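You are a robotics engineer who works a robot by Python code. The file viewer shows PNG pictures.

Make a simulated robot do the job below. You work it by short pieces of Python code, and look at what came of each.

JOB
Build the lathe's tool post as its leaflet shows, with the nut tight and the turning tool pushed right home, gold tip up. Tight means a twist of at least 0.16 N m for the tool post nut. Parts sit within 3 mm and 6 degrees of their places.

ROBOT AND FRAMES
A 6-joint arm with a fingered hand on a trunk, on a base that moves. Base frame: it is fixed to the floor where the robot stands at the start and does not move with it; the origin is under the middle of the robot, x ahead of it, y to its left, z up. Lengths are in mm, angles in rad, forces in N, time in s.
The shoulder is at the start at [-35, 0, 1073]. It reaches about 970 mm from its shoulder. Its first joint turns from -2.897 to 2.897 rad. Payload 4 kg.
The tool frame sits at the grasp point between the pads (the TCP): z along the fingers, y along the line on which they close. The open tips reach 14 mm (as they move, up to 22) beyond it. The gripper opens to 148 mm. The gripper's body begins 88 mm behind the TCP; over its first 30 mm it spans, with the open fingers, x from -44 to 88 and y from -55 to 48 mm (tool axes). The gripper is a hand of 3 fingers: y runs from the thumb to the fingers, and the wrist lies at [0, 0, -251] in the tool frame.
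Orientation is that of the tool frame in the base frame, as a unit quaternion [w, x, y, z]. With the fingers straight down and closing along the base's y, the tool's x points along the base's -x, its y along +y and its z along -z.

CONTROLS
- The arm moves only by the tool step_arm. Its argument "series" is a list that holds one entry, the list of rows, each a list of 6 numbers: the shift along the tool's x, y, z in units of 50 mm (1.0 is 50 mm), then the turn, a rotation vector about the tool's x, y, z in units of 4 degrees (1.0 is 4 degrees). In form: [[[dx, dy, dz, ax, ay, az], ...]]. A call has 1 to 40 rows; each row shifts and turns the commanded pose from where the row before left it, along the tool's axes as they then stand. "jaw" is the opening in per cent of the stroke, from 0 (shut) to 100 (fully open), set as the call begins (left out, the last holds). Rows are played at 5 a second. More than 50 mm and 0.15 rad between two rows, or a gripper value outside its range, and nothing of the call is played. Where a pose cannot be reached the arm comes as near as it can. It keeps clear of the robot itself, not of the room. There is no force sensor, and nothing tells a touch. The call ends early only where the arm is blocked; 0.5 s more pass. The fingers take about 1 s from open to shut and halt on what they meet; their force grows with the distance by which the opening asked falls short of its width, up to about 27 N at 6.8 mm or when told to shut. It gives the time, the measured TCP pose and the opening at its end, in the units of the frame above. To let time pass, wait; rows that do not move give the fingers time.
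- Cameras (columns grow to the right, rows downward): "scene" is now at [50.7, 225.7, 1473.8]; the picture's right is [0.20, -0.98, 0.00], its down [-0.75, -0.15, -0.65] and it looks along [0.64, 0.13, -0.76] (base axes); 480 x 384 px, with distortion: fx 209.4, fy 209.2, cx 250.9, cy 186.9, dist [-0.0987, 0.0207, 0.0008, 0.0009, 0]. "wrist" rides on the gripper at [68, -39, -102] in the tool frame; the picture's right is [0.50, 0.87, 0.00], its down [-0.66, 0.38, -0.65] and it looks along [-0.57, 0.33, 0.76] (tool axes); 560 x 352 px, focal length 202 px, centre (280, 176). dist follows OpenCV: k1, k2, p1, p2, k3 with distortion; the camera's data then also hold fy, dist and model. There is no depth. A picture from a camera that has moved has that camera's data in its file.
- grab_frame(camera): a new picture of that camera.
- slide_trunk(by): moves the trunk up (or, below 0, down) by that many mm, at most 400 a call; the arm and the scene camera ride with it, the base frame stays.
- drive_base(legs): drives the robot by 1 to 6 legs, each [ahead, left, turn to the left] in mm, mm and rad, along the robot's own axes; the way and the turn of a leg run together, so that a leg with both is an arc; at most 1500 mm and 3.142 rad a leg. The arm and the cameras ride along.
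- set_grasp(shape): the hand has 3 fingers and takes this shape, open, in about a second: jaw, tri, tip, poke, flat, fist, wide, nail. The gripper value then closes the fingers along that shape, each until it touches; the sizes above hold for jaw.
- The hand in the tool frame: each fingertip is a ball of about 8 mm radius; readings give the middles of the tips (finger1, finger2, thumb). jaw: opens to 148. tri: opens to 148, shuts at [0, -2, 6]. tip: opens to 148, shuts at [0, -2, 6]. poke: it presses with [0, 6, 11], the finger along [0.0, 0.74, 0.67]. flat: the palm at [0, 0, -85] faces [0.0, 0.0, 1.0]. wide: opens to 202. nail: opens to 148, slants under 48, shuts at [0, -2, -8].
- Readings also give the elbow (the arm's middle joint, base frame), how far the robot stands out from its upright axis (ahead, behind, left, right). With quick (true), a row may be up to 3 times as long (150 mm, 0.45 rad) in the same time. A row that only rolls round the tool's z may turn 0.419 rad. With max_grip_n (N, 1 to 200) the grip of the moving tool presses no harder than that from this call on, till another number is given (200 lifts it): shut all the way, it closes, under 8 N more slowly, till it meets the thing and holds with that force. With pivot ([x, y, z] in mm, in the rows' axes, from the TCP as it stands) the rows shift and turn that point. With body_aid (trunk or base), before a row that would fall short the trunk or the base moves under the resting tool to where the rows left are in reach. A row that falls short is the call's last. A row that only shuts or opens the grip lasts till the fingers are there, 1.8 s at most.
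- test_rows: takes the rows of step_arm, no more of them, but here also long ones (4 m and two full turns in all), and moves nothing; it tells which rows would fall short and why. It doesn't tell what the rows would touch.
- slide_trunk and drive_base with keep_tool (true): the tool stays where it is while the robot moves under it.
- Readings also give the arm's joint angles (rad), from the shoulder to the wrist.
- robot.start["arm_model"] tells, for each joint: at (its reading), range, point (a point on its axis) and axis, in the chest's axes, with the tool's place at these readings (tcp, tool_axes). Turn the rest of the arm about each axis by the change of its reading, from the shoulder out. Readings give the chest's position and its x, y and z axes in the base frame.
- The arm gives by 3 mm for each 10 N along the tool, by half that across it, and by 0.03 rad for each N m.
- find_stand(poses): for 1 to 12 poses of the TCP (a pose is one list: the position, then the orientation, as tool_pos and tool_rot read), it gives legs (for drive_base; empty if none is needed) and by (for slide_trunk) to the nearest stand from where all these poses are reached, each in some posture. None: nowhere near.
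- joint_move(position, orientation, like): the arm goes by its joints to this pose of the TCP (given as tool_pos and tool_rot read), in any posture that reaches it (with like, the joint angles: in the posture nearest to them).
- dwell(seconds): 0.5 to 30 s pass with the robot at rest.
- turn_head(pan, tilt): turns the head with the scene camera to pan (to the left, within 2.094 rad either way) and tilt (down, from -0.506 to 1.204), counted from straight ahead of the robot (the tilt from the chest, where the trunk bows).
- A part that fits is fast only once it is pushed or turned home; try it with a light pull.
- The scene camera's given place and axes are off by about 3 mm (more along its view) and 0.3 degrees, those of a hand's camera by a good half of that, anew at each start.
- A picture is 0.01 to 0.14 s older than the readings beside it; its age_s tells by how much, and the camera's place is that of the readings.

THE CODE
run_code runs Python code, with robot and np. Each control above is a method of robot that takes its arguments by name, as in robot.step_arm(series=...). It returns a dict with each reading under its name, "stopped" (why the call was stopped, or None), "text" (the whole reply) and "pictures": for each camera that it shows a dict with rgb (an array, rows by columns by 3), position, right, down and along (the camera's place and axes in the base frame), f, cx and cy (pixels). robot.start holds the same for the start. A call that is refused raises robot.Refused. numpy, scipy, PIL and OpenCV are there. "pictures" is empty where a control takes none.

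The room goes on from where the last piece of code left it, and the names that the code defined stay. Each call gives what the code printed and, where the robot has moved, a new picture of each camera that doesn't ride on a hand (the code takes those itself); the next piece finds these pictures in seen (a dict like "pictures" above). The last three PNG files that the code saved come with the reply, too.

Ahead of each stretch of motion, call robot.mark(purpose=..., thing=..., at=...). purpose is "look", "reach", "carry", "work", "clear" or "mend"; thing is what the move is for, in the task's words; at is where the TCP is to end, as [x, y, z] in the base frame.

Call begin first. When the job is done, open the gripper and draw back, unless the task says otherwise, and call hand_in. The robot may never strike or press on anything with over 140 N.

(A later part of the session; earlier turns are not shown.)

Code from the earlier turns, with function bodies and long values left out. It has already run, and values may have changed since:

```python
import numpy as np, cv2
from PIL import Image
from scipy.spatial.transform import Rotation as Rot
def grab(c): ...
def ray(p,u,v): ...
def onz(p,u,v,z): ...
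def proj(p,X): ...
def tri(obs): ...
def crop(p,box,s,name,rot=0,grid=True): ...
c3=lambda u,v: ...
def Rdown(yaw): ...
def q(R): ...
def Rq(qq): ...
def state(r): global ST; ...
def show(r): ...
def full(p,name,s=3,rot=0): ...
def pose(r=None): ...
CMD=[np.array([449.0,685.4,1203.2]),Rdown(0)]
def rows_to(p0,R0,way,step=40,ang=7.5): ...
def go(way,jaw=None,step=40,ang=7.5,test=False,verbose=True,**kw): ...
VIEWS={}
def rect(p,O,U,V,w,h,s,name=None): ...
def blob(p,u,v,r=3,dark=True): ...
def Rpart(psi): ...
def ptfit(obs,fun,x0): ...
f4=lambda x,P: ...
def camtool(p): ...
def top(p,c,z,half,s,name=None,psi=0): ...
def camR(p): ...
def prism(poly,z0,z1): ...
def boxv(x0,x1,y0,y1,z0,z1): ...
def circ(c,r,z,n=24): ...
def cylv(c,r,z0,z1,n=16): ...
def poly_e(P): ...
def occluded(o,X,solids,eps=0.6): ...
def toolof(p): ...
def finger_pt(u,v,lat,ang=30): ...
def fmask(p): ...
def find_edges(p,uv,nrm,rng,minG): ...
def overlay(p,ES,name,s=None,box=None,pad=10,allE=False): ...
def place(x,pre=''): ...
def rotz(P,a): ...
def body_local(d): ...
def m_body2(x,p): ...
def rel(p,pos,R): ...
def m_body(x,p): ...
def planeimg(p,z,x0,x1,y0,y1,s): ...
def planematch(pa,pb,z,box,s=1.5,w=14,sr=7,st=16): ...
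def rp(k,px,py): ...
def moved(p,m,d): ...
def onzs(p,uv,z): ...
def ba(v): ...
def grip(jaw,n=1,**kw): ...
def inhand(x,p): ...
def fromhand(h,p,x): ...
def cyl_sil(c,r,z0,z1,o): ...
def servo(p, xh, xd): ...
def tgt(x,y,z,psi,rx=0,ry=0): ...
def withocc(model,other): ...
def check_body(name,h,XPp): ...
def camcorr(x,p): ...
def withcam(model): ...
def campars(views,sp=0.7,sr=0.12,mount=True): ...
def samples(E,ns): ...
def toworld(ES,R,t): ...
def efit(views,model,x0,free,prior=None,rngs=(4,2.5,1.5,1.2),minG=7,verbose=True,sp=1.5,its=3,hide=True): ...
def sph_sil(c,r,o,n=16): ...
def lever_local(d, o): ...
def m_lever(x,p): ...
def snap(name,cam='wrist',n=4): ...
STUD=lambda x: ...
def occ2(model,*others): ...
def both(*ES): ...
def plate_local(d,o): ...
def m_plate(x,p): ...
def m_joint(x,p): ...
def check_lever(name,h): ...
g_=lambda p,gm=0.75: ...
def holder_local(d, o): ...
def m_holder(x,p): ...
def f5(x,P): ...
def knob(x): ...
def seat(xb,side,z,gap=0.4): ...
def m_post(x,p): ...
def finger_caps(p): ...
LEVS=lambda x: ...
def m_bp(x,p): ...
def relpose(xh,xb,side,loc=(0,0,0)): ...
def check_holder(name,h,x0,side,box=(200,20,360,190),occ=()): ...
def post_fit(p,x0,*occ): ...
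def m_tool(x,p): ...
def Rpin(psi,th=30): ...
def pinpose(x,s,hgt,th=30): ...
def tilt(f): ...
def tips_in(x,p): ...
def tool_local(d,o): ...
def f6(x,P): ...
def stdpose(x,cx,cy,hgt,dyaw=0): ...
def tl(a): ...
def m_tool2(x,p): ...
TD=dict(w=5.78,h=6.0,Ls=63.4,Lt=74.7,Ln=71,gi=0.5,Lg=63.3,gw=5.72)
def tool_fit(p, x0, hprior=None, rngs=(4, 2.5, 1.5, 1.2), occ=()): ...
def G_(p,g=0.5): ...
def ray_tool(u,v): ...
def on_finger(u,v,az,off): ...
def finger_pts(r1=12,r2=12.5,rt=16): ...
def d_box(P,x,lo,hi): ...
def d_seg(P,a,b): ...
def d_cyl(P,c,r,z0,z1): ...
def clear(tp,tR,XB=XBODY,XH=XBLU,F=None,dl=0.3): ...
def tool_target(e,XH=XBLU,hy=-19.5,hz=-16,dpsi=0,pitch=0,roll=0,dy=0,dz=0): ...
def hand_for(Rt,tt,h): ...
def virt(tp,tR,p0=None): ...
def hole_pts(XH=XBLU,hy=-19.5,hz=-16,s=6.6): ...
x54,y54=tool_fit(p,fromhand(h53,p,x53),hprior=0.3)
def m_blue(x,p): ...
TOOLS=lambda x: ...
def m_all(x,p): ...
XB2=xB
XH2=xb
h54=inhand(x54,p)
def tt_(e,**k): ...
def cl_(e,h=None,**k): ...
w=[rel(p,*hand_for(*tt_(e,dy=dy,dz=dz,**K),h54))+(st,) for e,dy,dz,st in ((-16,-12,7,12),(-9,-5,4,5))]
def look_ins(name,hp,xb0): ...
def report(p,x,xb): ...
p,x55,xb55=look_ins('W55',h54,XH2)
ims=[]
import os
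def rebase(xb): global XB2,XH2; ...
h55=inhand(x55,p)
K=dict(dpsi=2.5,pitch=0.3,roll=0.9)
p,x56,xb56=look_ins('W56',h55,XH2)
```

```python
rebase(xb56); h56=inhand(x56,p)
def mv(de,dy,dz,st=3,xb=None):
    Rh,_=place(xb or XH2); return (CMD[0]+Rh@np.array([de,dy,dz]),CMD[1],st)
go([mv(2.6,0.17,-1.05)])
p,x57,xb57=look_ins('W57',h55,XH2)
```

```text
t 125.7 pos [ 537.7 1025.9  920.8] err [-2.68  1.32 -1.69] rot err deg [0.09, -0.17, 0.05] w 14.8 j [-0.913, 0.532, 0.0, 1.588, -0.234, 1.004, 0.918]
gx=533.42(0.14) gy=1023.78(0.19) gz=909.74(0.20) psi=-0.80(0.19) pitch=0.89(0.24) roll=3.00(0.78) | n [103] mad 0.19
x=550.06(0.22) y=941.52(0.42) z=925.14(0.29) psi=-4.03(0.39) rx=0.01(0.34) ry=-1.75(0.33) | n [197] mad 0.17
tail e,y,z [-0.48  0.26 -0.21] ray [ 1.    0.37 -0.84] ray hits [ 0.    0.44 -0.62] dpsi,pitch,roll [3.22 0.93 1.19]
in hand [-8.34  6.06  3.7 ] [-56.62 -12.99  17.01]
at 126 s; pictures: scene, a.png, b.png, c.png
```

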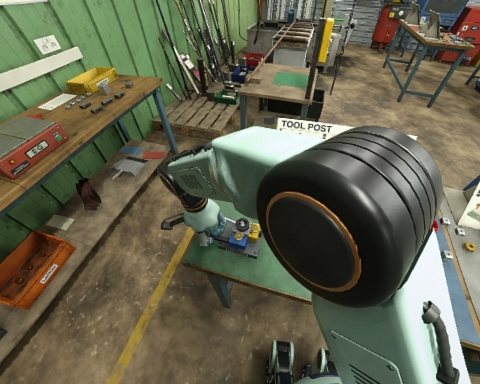

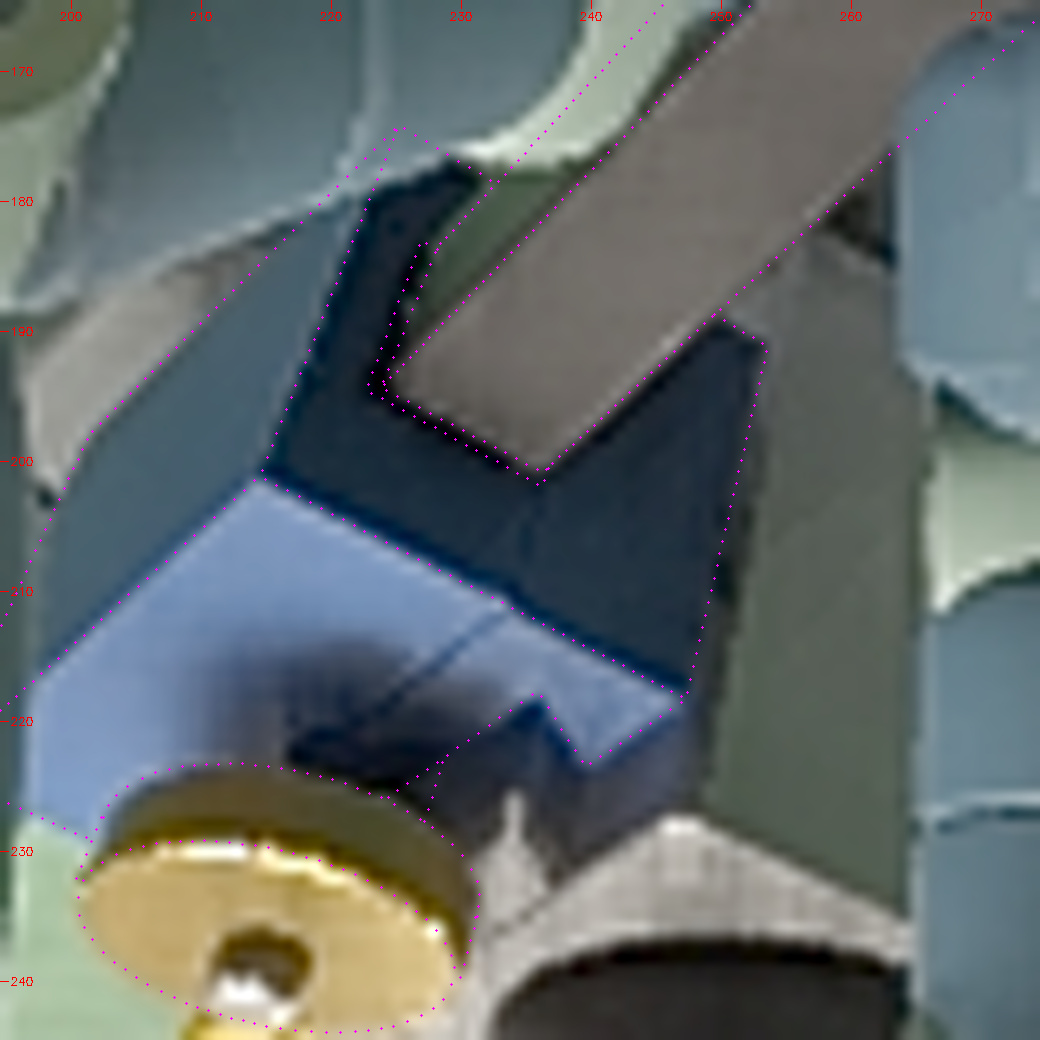

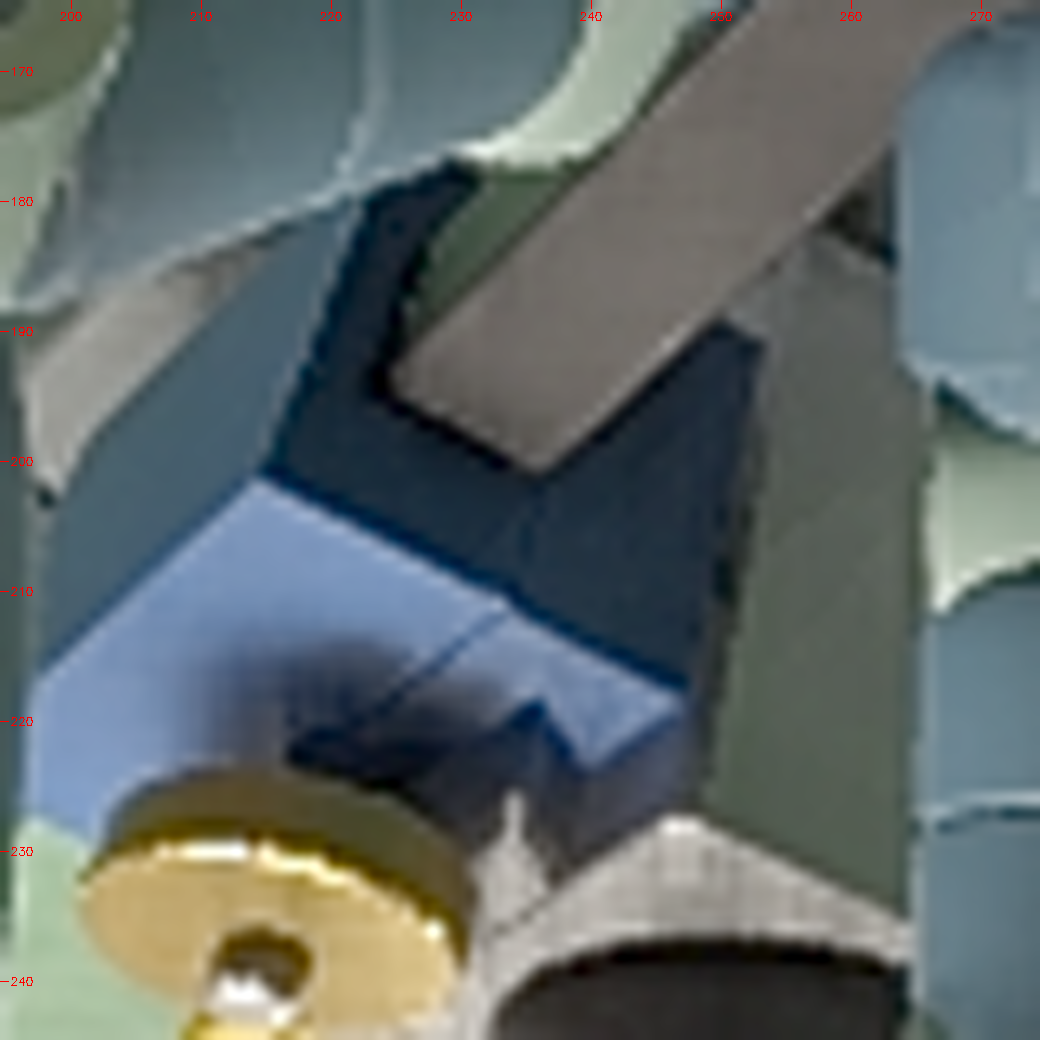

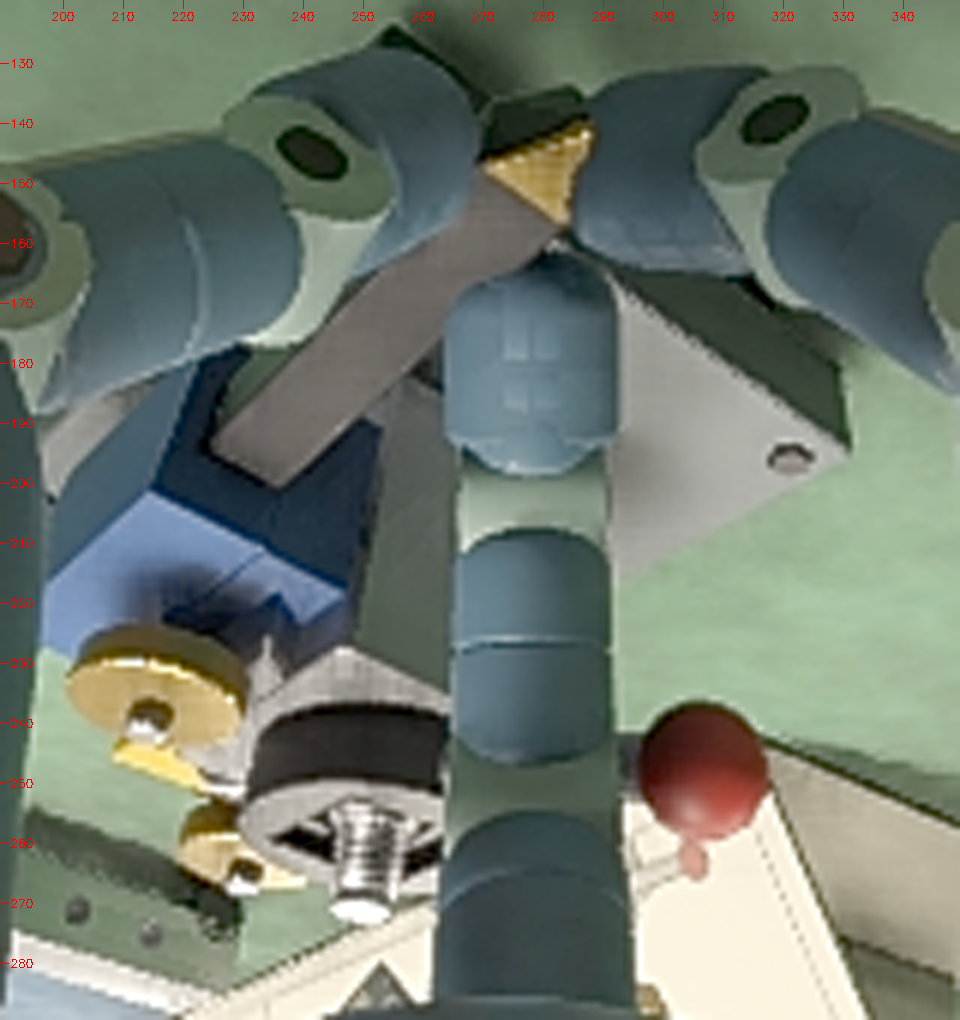

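```python
rebase(xb57)
go([mv(4,-0.1,-0.2,2)])
p,x58,xb58=look_ins('W58',h55,XH2)
```

```text
t 126.6 pos [ 538.1 1021.6  920.6] err [-1.9   1.01 -1.68] rot err deg [0.1, -0.33, 0.06] w 14.7 j [-0.908, 0.522, 0.0, 1.606, -0.236, 0.997, 0.916]
gx=532.89(0.16) gy=1019.39(0.20) gz=910.20(0.20) psi=0.33(0.22) pitch=3.67(0.24) roll=3.78(0.96) | n [85] mad 0.18
x=549.94(0.20) y=940.64(0.38) z=924.87(0.27) psi=-3.91(0.36) rx=-0.17(0.32) ry=-2.31(0.30) | n [218] mad 0.17
tail e,y,z [ 2.77  1.22 -2.03] ray [ 1.    0.38 -0.87] ray hits [0.   0.18 0.39] dpsi,pitch,roll [4.24 3.95 1.19]
in hand [-7.22  8.71  4.58] [-55.85 -11.59  19.57]
at 127 s; pictures: scene, a.png, b.png, c.png
```

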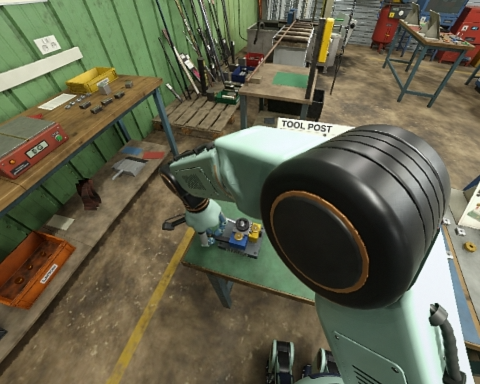

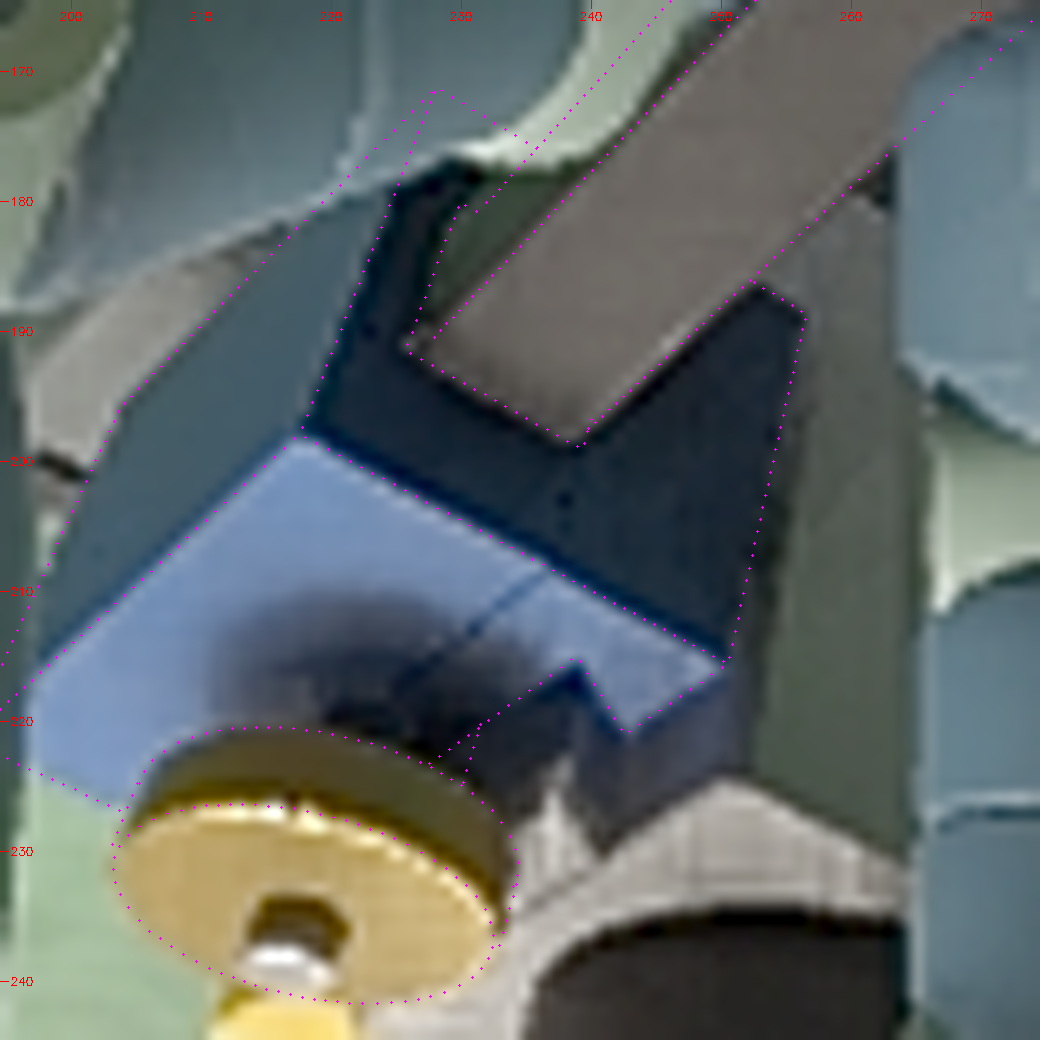

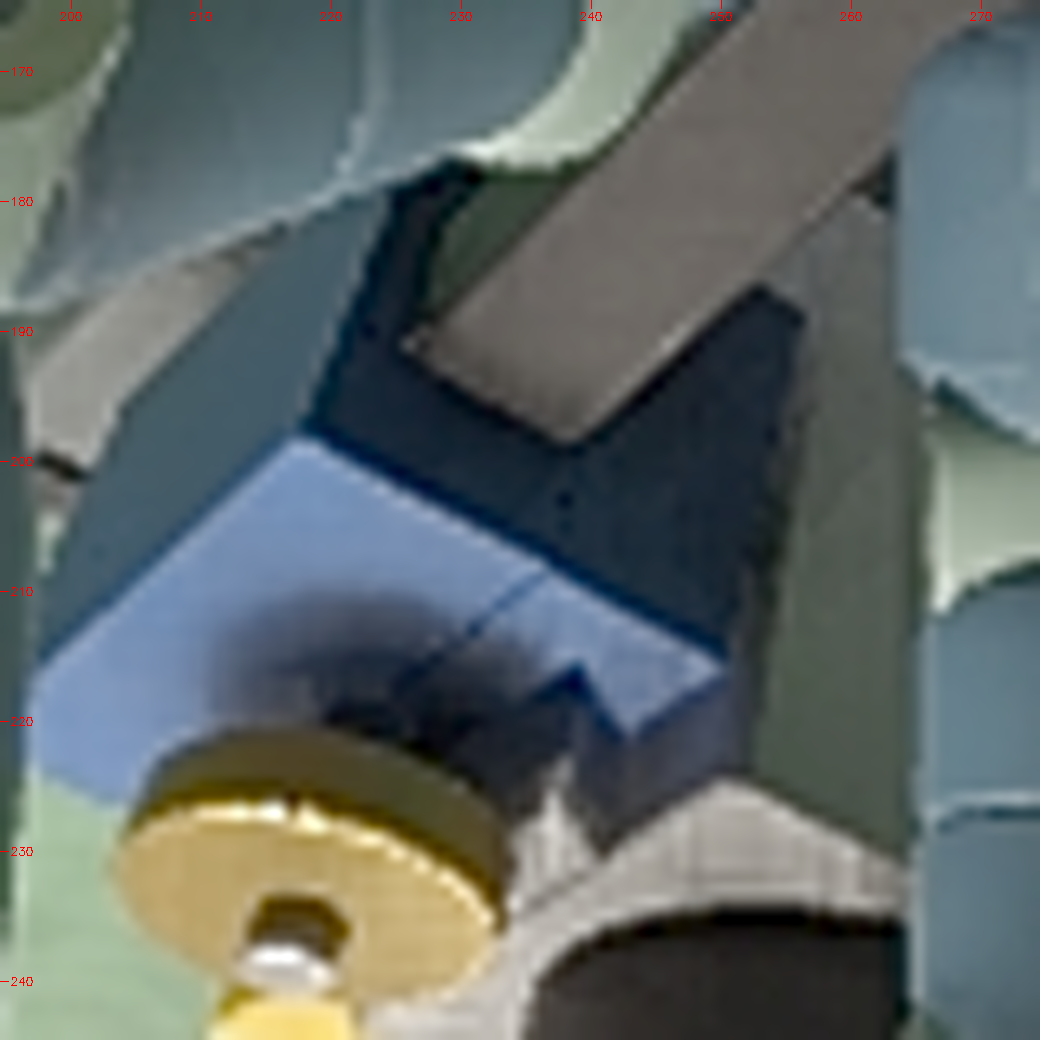

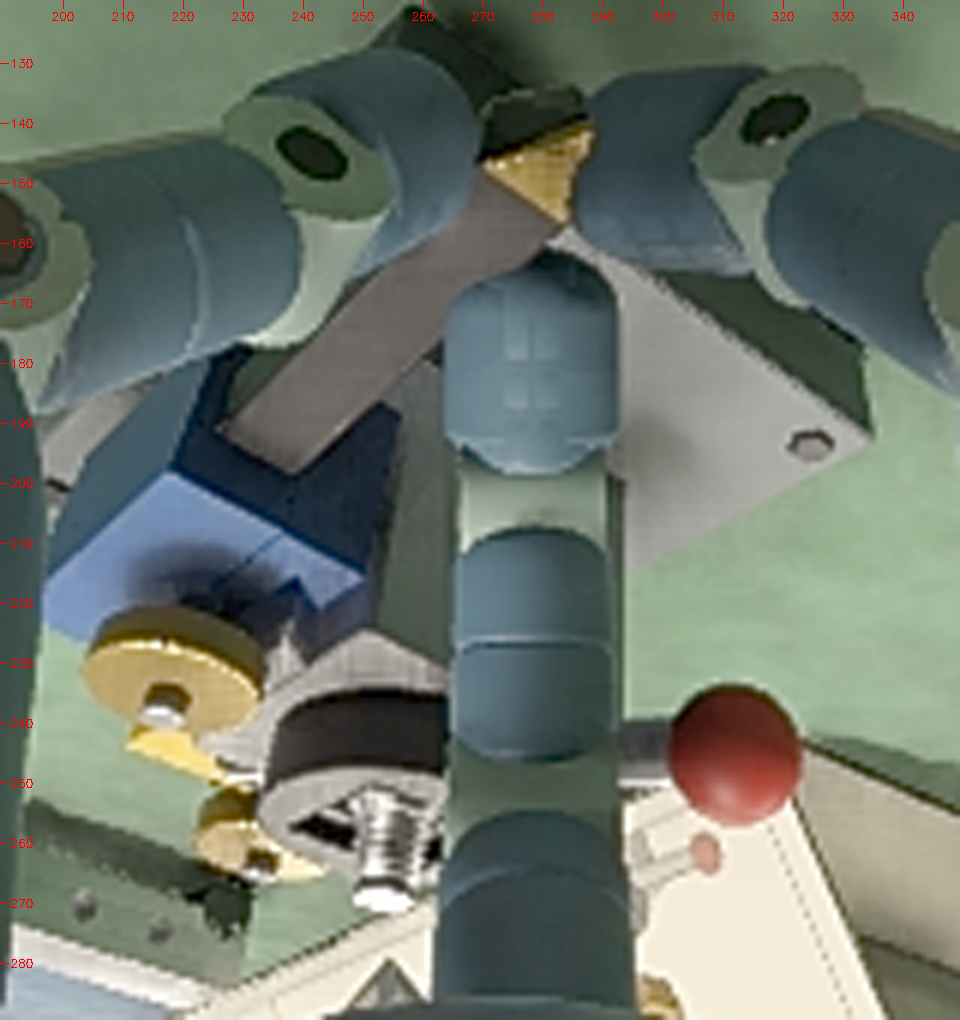

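```python
rebase(xb58); xh=fromhand(h55,p,x55); report(p,xh,xb58)
robot.mark(purpose='work',thing='turning tool',at=[540,1003,919])
K=dict(dpsi=1.6,pitch=0,roll=0.7)
for e in (8,13,22,24): print(e,*cl_(e,h=h55,**K))
t1=rel(p,*hand_for(*tt_(13,dy=0.15,dz=-0.2,**K),h55)); print(place(XH2)[0].T@(t1[0]-CMD[0]),np.degrees((t1[1]*CMD[1].inv()).as_rotvec()))
go([t1+(2.5,)])
def look2(name,xb0,h):
    p=snap(name); pg=G_(p,0.6); xh=fromhand(h,p,x55)
    xb=efit([pg],occ2(m_blue,([],m_tool(xh,p)[1])),xb0,['x','y','z','psi','rx','ry'],prior={'z':(xb0['z'],0.7),'y':(xb0['y'],1),'rx':(xb0['rx'],0.7),'ry':(xb0['ry'],0.7),'psi':(xb0['psi'],0.7)},minG=3,rngs=(3,2,1.5,1.2),sp=1)
    report(p,xh,xb)
    overlay(pg,both(m_blue(xb,p),m_tool(xh,p)),'a.png',box=(200,125,300,235),s=10)
    crop(pg,(190,120,370,290),6,'c.png')
    return p,xb
p,xb59=look2('W59',XH2,h55)
```

```text
tail e,y,z [ 3.59 -0.18  1.03] ray [ 1.    0.36 -0.84] ray hits [ 0.   -1.48  4.07] dpsi,pitch,roll [2.8  0.77 0.46]
in hand [-8.52  5.74  3.23] [-56.65 -13.26  16.64]
8 [ 539.09 1016.57  918.83] {'rod': 3.0, 'ball': 6.8, 'ring': 21.8, 'body': 19.2, 'blue': 20.9}
13 [ 538.75 1011.58  918.83] {'rod': 3.5, 'ball': 10.7, 'ring': 17.3, 'body': 14.5, 'blue': 16.1}
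22 [ 538.13 1002.6   918.84] {'rod': 4.1, 'ball': 18.3, 'ring': 9.6, 'body': 5.8, 'blue': 7.5}
24 [ 538.   1000.61  918.84] {'rod': 4.3, 'ball': 20.1, 'ring': 7.9, 'body': 3.9, 'blue': 5.6}
[ 9.33  1.54 -2.01] [-0.73 -0.18 -1.24]
t 127.8 pos [ 539.  1012.8  919.8] err [-1.98  1.62 -0.53] rot err deg [0.01, -0.26, 0.01] w 14.7 j [-0.901, 0.517, 0.0, 1.621, -0.248, 0.998, 0.941]
x=550.71(0.16) y=940.50(0.35) z=925.34(0.25) psi=-4.01(0.28) rx=-0.18(0.32) ry=-2.28(0.24) | n [231] mad 0.17
tail e,y,z [12.12 -0.02  0.34] ray [ 1.    0.34 -0.81] ray hits [ 0.   -4.12 10.14] dpsi,pitch,roll [ 1.64 -0.19  0.74]
in hand [-8.52  5.74  3.23] [-56.65 -13.26  16.64]
at 128 s; pictures: scene, a.png, c.png
```

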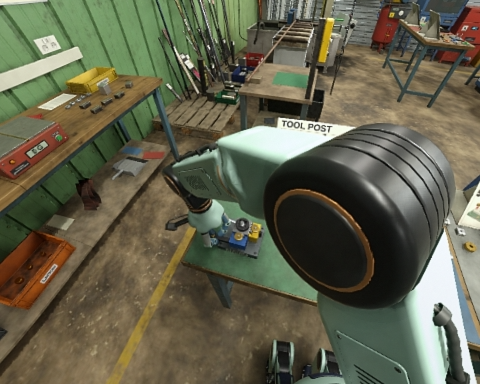

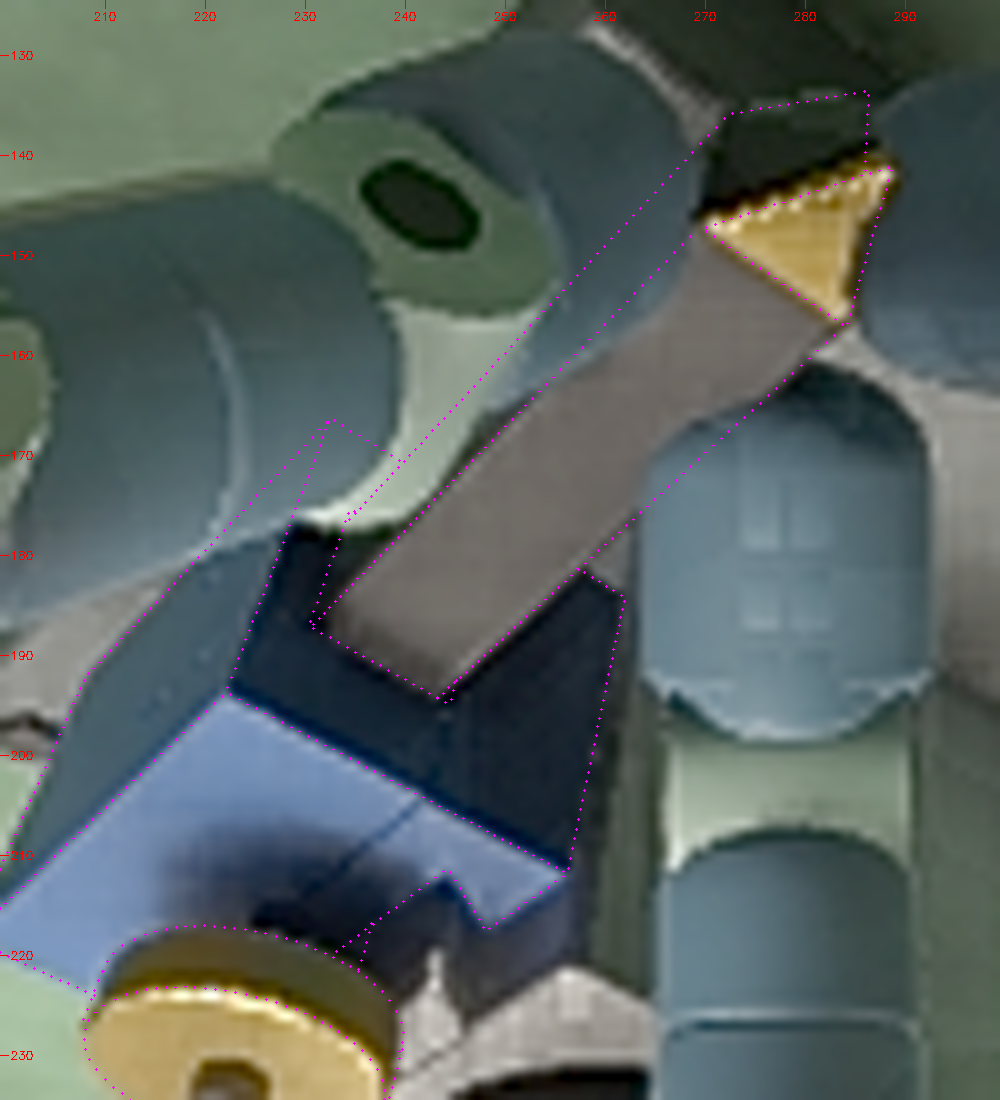

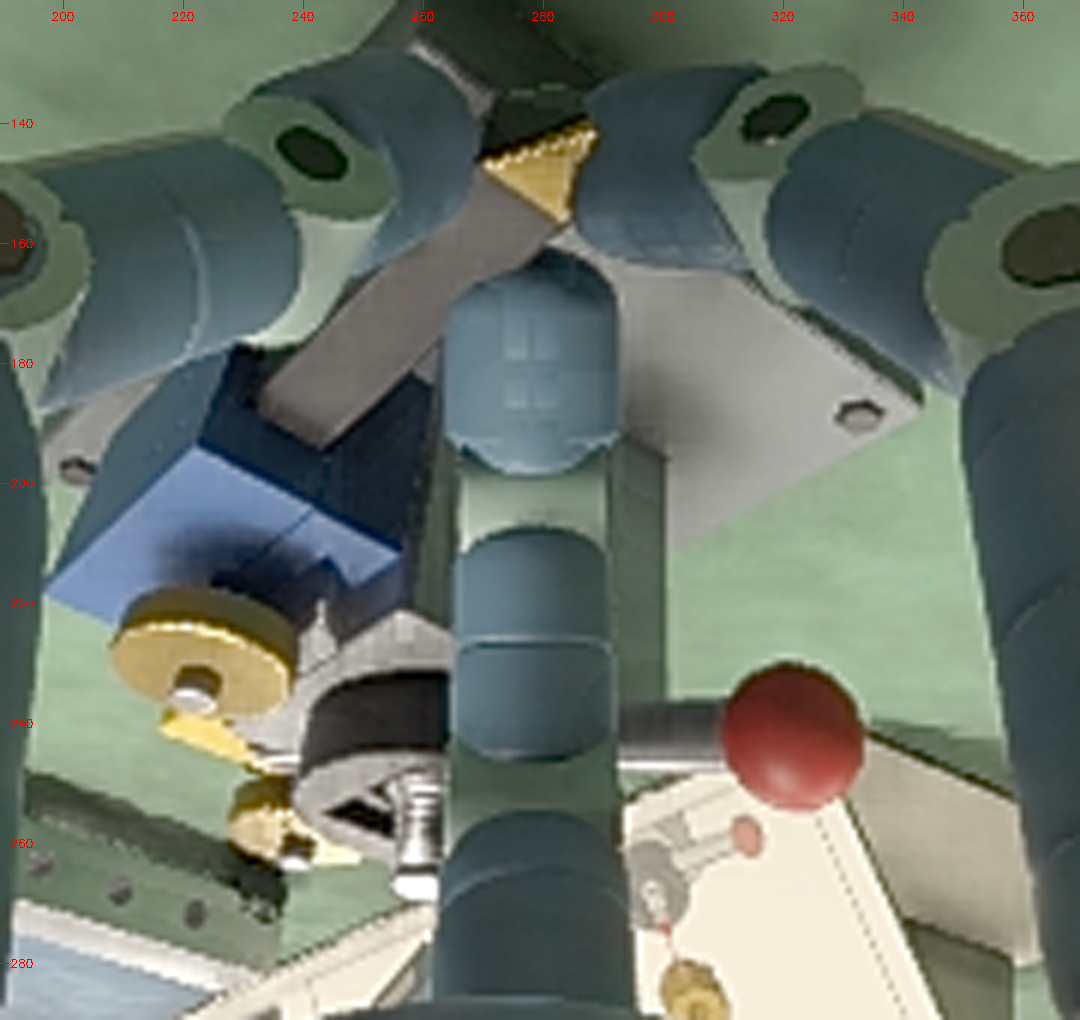

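```python
rebase(xb59)
K=dict(dpsi=1.0,pitch=-0.3,roll=0.7)
t1=rel(p,*hand_for(*tt_(22,dy=0.0,dz=0.2,**K),h55)); print(place(XH2)[0].T@(t1[0]-CMD[0]),np.degrees((t1[1]*CMD[1].inv()).as_rotvec()))
go([t1+(3.4,)])
p,xb60=look2('W60',XH2,h55)
rebase(xb60); print(clear(*toolof(p),XB2,XH2,dl=XB2['dl']))
```

```text
[ 9.91  0.69 -0.25] [-0.07  0.04 -0.64]
t 128.6 pos [ 538.1 1002.   919.5] err [-2.89  0.75 -0.61] rot err deg [0.16, -0.41, 0.17] w 14.9 j [-0.888, 0.499, 0.0, 1.655, -0.25, 0.983, 0.941]
x=549.13(0.12) y=940.83(0.37) z=926.08(0.24) psi=-4.10(0.24) rx=-0.66(0.37) ry=-2.20(0.23) | n [243] mad 0.16
tail e,y,z [22.61  0.08 -0.28] ray [ 1.    0.33 -0.82] ray hits [ 0.   -7.4  18.21] dpsi,pitch,roll [1.2  0.2  0.67]
in hand [-8.52  5.74  3.23] [-56.65 -13.26  16.64]
{'rod': 3.6, 'ball': 18.8, 'ring': 8.6, 'body': 5.0, 'dove': 13.7, 'blue': 6.7, 'knob': 18.7, 'plate': 19.8}
at 129 s; pictures: scene, a.png, c.png
```

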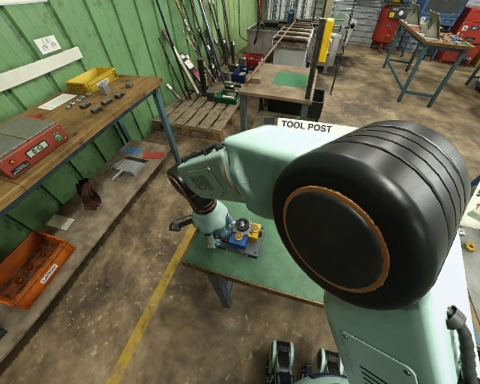

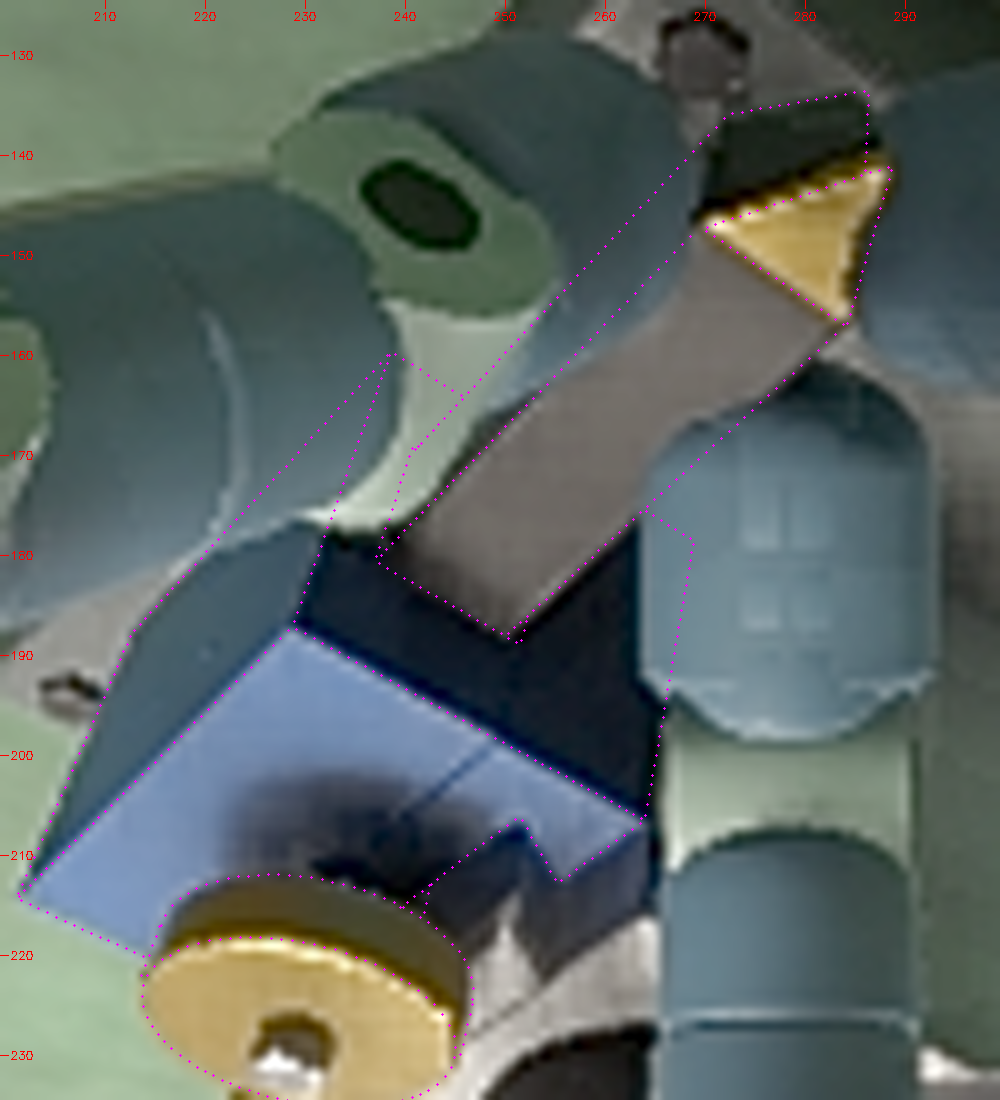

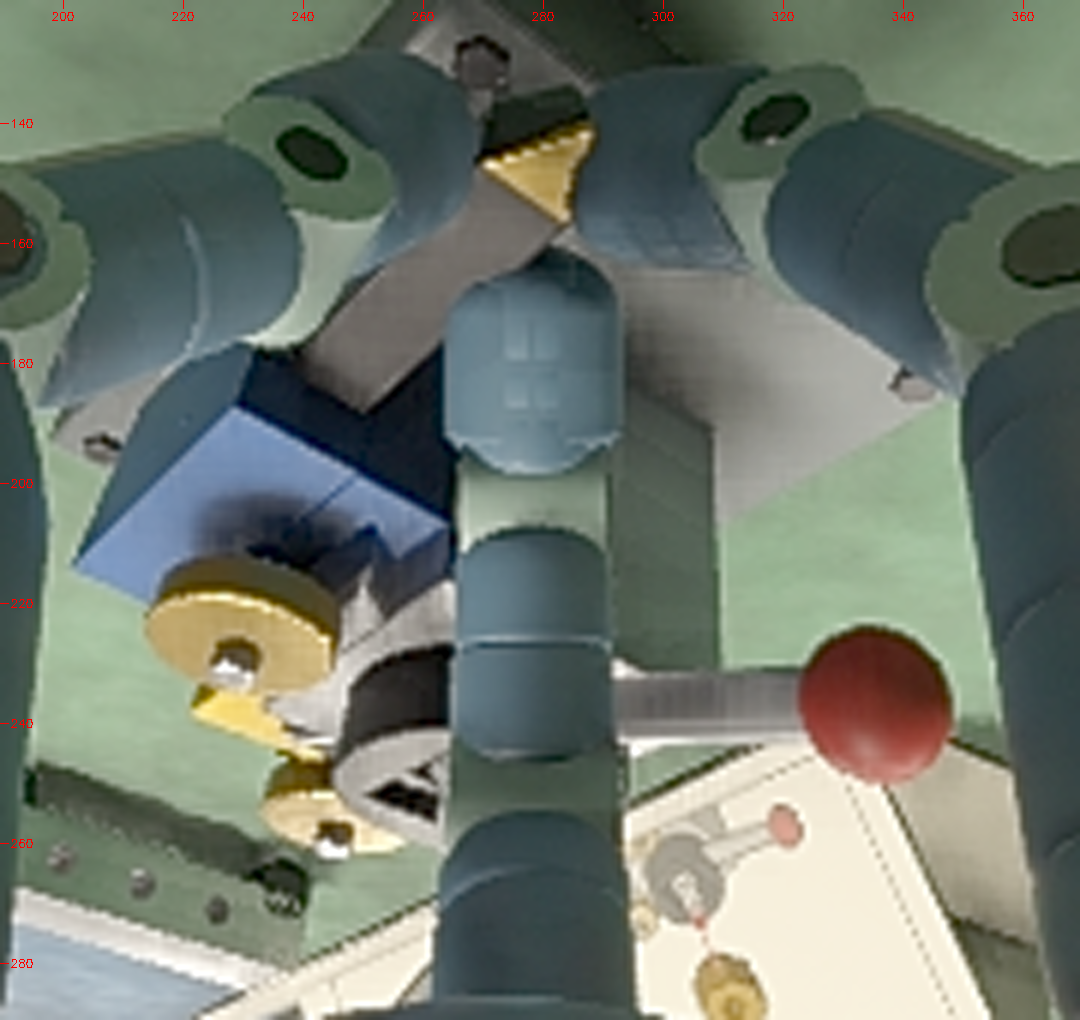

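```python
def fpts(r):
    rd=np.interp(r,[8,12,18,33],[26,29.5,34.5,48]); rm=np.interp(r,[8,12,18,33],[43,45.3,48.5,57]); out={}
    for nm,az,k in (('f1',30,0),('f2',150,0),('th',-90,1)):
        er=np.array([np.cos(np.radians(az)),np.sin(np.radians(az)),0]); ch=np.array([(r,6,8.5),(rd,-8.4,9.3),(rm+k*2,-38,9.7+k),(36,-90,11+k)],float)
        S=np.vstack([np.linspace(ch[i],ch[i+1],14) for i in range(3)]); out[nm]=(S[:,:1]*er+S[:,1:2]*np.array([0,0,1.]),S[:,2])
    return out
Rh,th=place(XH2); C0=Rh@np.array([-XH2['W'],XH2['hy'],XH2['hz']])+th
def H2W(v): return C0+Rh@np.array(v,float)
tp0,tR0=toolof(p); print('tcp in hole frame',Rh.T@(tp0-C0), Rh.T@tR0.apply([0,0,-1]))
def lean(a,roll=0): return Rot.from_rotvec(Rh[:,0]*np.radians(roll))*Rot.from_rotvec(-Rh[:,1]*np.radians(a))*tR0
F2=np.array([-6.93,4,7.])
def pushpose(X,Y,Z,a=27,roll=3):
    R=lean(a,roll); return H2W([X,Y,Z])-R.apply(F2),R
def barclear(tp,tR,F,e=22.6):
    m=99
    for nm,(Q,r) in F.items():
        L=(tR.apply(Q)+tp-C0)@Rh; d=np.maximum(np.maximum(np.array([e-74.7,-6,-6])-L,L-np.array([0,6,6.5])),0); m=min(m,(np.linalg.norm(d,axis=1)-r).min())
    return round(m,1)
print(Rh.T@lean(27,3).apply([0,0,-1]))
P1=(tp0+Rh@[-3,-1,15],lean(3,1)); P2=(tp0+Rh@[-22,-6,17],lean(14,3)); P3=pushpose(-66,1.5,13,23); P4=pushpose(-66,1.5,4); P5=pushpose(-38,1.5,4)
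seq=[(tp0,tR0),P1,P2,P3,P4,P5]
for i in range(5):
    for s in (0,.33,.67,1):
        a,b=seq[i],seq[i+1]; tp=a[0]+(b[0]-a[0])*s; tR=a[1]*Rot.from_rotvec((a[1].inv()*b[1]).as_rotvec()*s)
        F=fpts(18 if i<2 else 8); c=clear(tp,tR,XB2,XH2,F=F,dl=XB2['dl']); print(i,s,tp,{k:c[k] for k in('rod','ball','body','blue','plate')},barclear(tp,tR,F),barclear(tp,tR,fpts(8)))
```

```text
tcp in hole frame [-36.87   4.14  10.09] [-0.1   0.03  0.99]
[-0.54 -0.02  0.84]
0 0 [ 537.98 1002.07  919.5 ] {'rod': 1.6, 'ball': 20.4, 'body': 1.8, 'blue': 4.6, 'plate': 19.2} -4.2 -8.6
0 0.33 [ 537.53 1003.14  924.43] {'rod': 3.6, 'ball': 18.8, 'body': 4.4, 'blue': 7.7, 'plate': 23.9} -4.1 -6.8
0 0.67 [ 537.07 1004.24  929.5 ] {'rod': 5.6, 'ball': 17.6, 'body': 7.3, 'blue': 11.5, 'plate': 28.7} -1.6 -1.9
0 1 [ 536.62 1005.31  934.43] {'rod': 7.6, 'ball': 16.7, 'body': 11.3, 'blue': 15.4, 'plate': 33.4} 2.6 3.0
1 0 [ 536.62 1005.31  934.43] {'rod': 7.6, 'ball': 16.7, 'body': 11.3, 'blue': 15.4, 'plate': 33.4} 2.6 3.0
1 0.33 [ 535.4  1011.68  934.97] {'rod': 9.6, 'ball': 12.5, 'body': 18.4, 'blue': 22.0, 'plate': 33.1} 5.0 3.3
1 0.67 [ 534.15 1018.26  935.52] {'rod': 11.7, 'ball': 10.2, 'body': 26.0, 'blue': 29.0, 'plate': 32.7} 9.2 5.0
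1 1 [ 532.92 1024.63  936.06] {'rod': 13.8, 'ball': 10.3, 'body': 33.5, 'blue': 35.9, 'plate': 32.5} 11.8 7.5
2 0 [ 532.92 1024.63  936.06] {'rod': 17.6, 'ball': 14.0, 'body': 38.7, 'blue': 40.8, 'plate': 35.5} 7.5 7.5
2 0.33 [ 532.88 1029.89  932.33] {'rod': 18.3, 'ball': 14.8, 'body': 43.5, 'blue': 44.9, 'plate': 31.6} 6.0 6.0
2 0.67 [ 532.83 1035.31  928.49] {'rod': 20.6, 'ball': 17.0, 'body': 48.9, 'blue': 49.6, 'plate': 27.5} 5.6 5.6
2 1 [ 532.79 1040.57  924.76] {'rod': 24.0, 'ball': 20.4, 'body': 54.4, 'blue': 54.4, 'plate': 23.6} 7.7 7.7
3 0 [ 532.79 1040.57  924.76] {'rod': 24.0, 'ball': 20.4, 'body': 54.4, 'blue': 54.4, 'plate': 23.6} 7.7 7.7
3 0.33 [ 532.92 1040.6   921.59] {'rod': 24.0, 'ball': 20.4, 'body': 54.5, 'blue': 54.1, 'plate': 20.3} 6.6 6.6
3 0.67 [ 533.07 1040.63  918.32] {'rod': 24.1, 'ball': 20.6, 'body': 54.8, 'blue': 54.0, 'plate': 17.0} 5.8 5.8
3 1 [ 533.2  1040.66  915.15] {'rod': 24.4, 'ball': 20.8, 'body': 55.1, 'blue': 53.9, 'plate': 13.7} 5.2 5.2
4 0 [ 533.2  1040.66  915.15] {'rod': 24.4, 'ball': 20.8, 'body': 55.1, 'blue': 53.9, 'plate': 13.7} 5.2 5.2
4 0.33 [ 532.54 1031.44  915.23] {'rod': 18.7, 'ball': 15.2, 'body': 46.0, 'blue': 44.8, 'plate': 13.8} -3.8 -3.8
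4 0.67 [ 531.86 1021.95  915.31] {'rod': 14.9, 'ball': 11.4, 'body': 36.7, 'blue': 35.5, 'plate': 13.9} -8.6 -8.6
4 1 [ 531.2  1012.73  915.39] {'rod': 14.0, 'ball': 10.4, 'body': 27.7, 'blue': 26.5, 'plate': 14.0} -8.6 -8.6
at 129 s; pictures: none, as the robot has not moved
```

```python
robot.mark(purpose='clear',thing='turning tool',at=[537,1005,934])
W=[rel(p,*P) for P in (P1,P2,P3,P4)]
r=grip(13.5,1)
go([W[0]+(8,)])
pp=snap('W61'); crop(G_(pp,0.6),(190,110,370,280),6,'b.png')
print(ST['fingertips'])
```

```text
t 129.4 None w 18.2 tips [[12.1, 6.9, 4.6], [-12.0, 7.2, 5.7], [-0.3, -19.2, 5.8]] radii [13.9, 14.0, 19.2] pos [538.3, 1002.3, 919.5]
t 130.3 pos [ 536.7 1006.3  933.8] err [-2.93  1.82 -1.23] rot err deg [-0.01, -0.14, -0.31] w 19.3 j [-0.916, 0.508, 0.0, 1.599, -0.283, 1.073, 0.984]
[[13.7, 7.5, 4.9], [-13.9, 7.5, 5.6], [-0.4, -18.4, 6.1]]
at 130 s; pictures: scene, b.png
```

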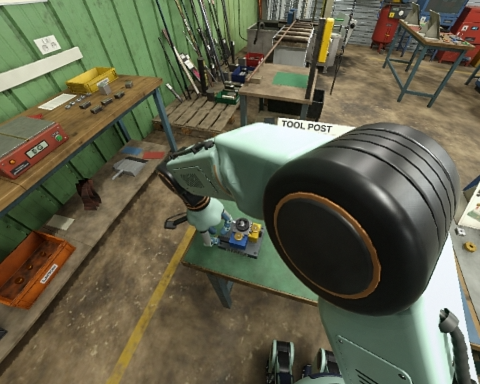

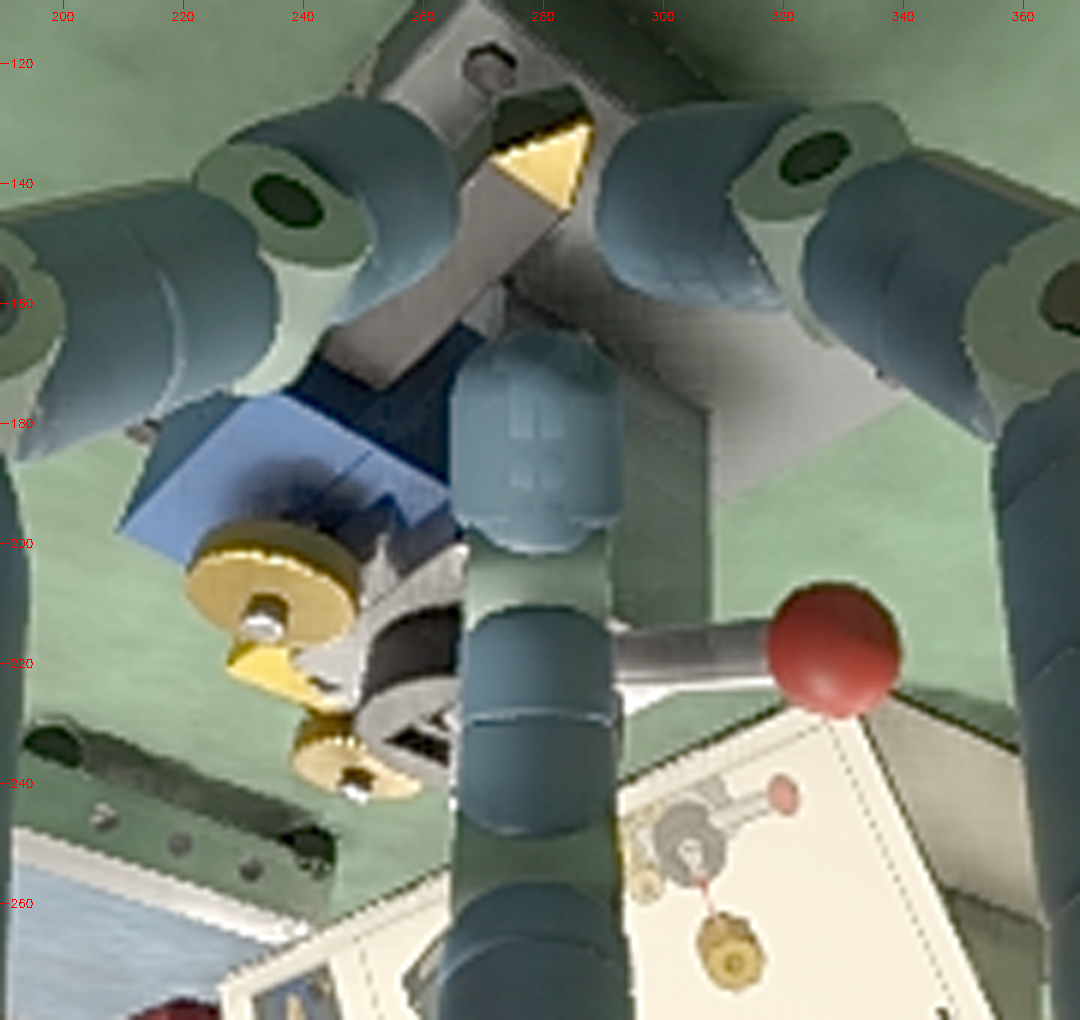

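```python
p=pp
def barpose(x):
    R,t=place(x); Rb=R@Rot.from_euler('zyx',[x['byaw'],x['bp'],0],degrees=True).as_matrix()
    return Rb,R@np.array([-x['W'],x['hy']+x['by'],x['hz']+x['bz']])+t+Rb[:,0]*x['e']
def m_bb(x,p):
    Rb,tb=barpose(x); return both(m_blue(x,p),toworld(tool_local(TD,None),Rb,tb))
def fit_bb(p,x0,rngs=(3,2,1.5,1.2),box=None,name='a.png',ep=5):
    pg=G_(p,0.6)
    x=efit([pg],m_bb,x0,['x','y','z','psi','rx','ry','e','byaw','bp','by'],prior={'z':(x0['z'],0.7),'y':(x0['y'],1),'rx':(x0['rx'],0.7),'ry':(x0['ry'],0.7),'psi':(x0['psi'],0.7),'e':(x0['e'],ep),'byaw':(0,1),'bp':(x0['bp'],0.5),'by':(0,0.3)},minG=3,rngs=rngs,sp=1)
    overlay(pg,m_bb(x,p),name,box=box,pad=15); return x
x61=fit_bb(p,dict(XH2,e=22.6,byaw=0,bp=-2,by=0,bz=-0.4))
Rb,tb=barpose(x61); Rh,th=place(x61); C0=Rh@np.array([-x61['W'],x61['hy'],x61['hz']])+th
print('apex',Rh.T@(Rb@[-74.7,0,6.5]+tb-C0),'tcp',Rh.T@(toolof(p)[0]-C0))
```

```text
x=549.99(0.11) y=940.77(0.36) z=925.33(0.27) psi=-3.70(0.25) rx=-0.53(0.26) ry=-2.28(0.25) e=23.47(0.30) byaw=0.89(0.36) bp=-2.19(0.44) by=0.03(0.17) | n [354] mad 0.16
apex [-51.43  -0.76   4.14] tcp [-39.95   3.97  24.68]
at 130 s; pictures: a.png
```

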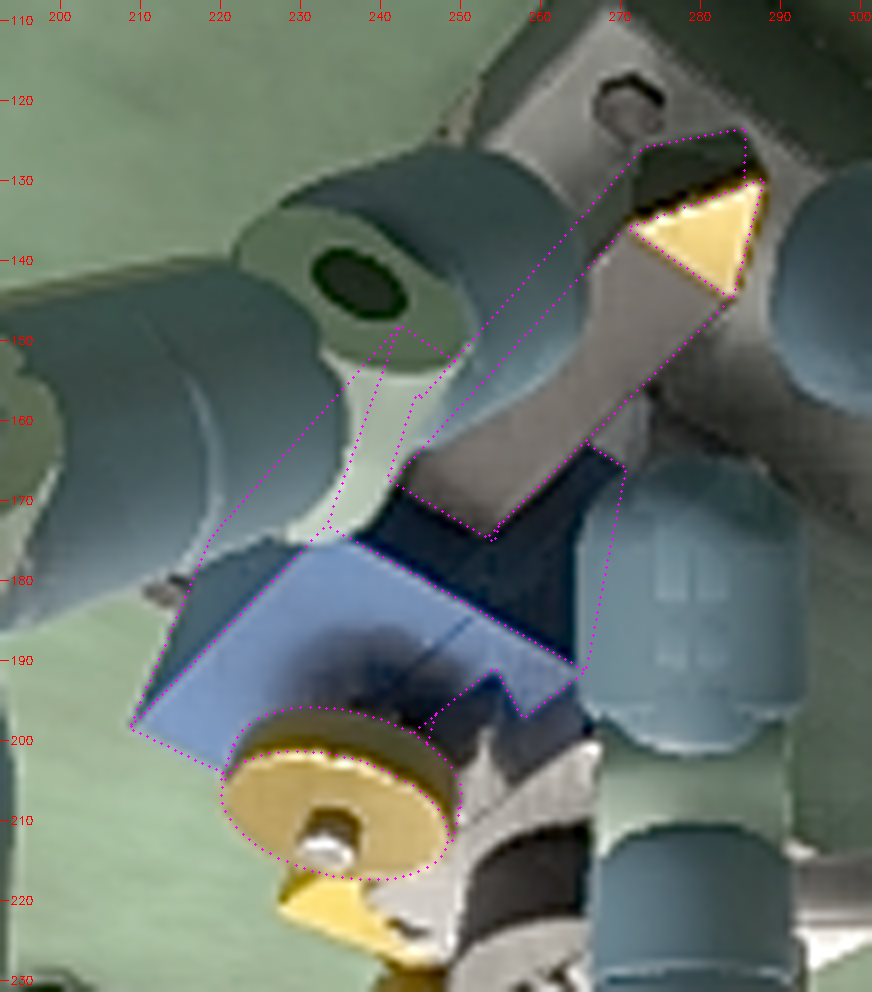

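```python
rebase(x61)
robot.mark(purpose='reach',thing='turning tool',at=[533,1039,915])
P2=(H2W([-58,-1,27]),lean(13,3)); P3=pushpose(-65,0.8,12,22); P4=pushpose(-64.5,0.8,3.5)
go([rel(p,*P2)+(10,),rel(p,*P3)+(10,),rel(p,*P4)+(5,)],jaw=0,max_grip_n=18,ang=6)
print(ST['fingertips'])
p=snap('W62'); x62=fit_bb(p,x61,box=(200,130,330,270))
def holeframe(x):
    global Rh,th,C0
    Rh,th=place(x); C0=Rh@np.array([-x['W'],x['hy'],x['hz']])+th
def tips_hole(p):
    tp,tR=toolof(p); return ((tR.apply(p['tips'])+tp-C0)@Rh).round(1)
holeframe(x62); print(tips_hole(p)); crop(G_(p,0.6),(190,110,370,280),6,'b.png')
```

```text
t 132.1 pos [ 530.6 1039.1  914.7] err [-3.82  0.7  -0.96] rot err deg [0.17, -0.04, -0.14] w 0.1 j [-1.035, 0.873, 0.0, 1.114, -0.426, 1.606, 1.107]
[[5.6, 3.5, 5.5], [-5.9, 3.6, 5.5], [-0.4, -6.1, 5.3]]
x=549.88(0.29) y=940.50(0.84) z=926.01(0.18) psi=-3.91(0.51) rx=-0.64(0.25) ry=-2.38(0.40) e=24.52(1.31) byaw=0.07(0.82) bp=-2.18(0.47) by=-0.05(0.25) | n [160] mad 0.15
[[-76.7  -3.2  -2. ]
 [-67.2  -1.5   4.2]
 [-70.7 -11.9   2. ]]
at 132 s; pictures: scene, a.png, b.png
```

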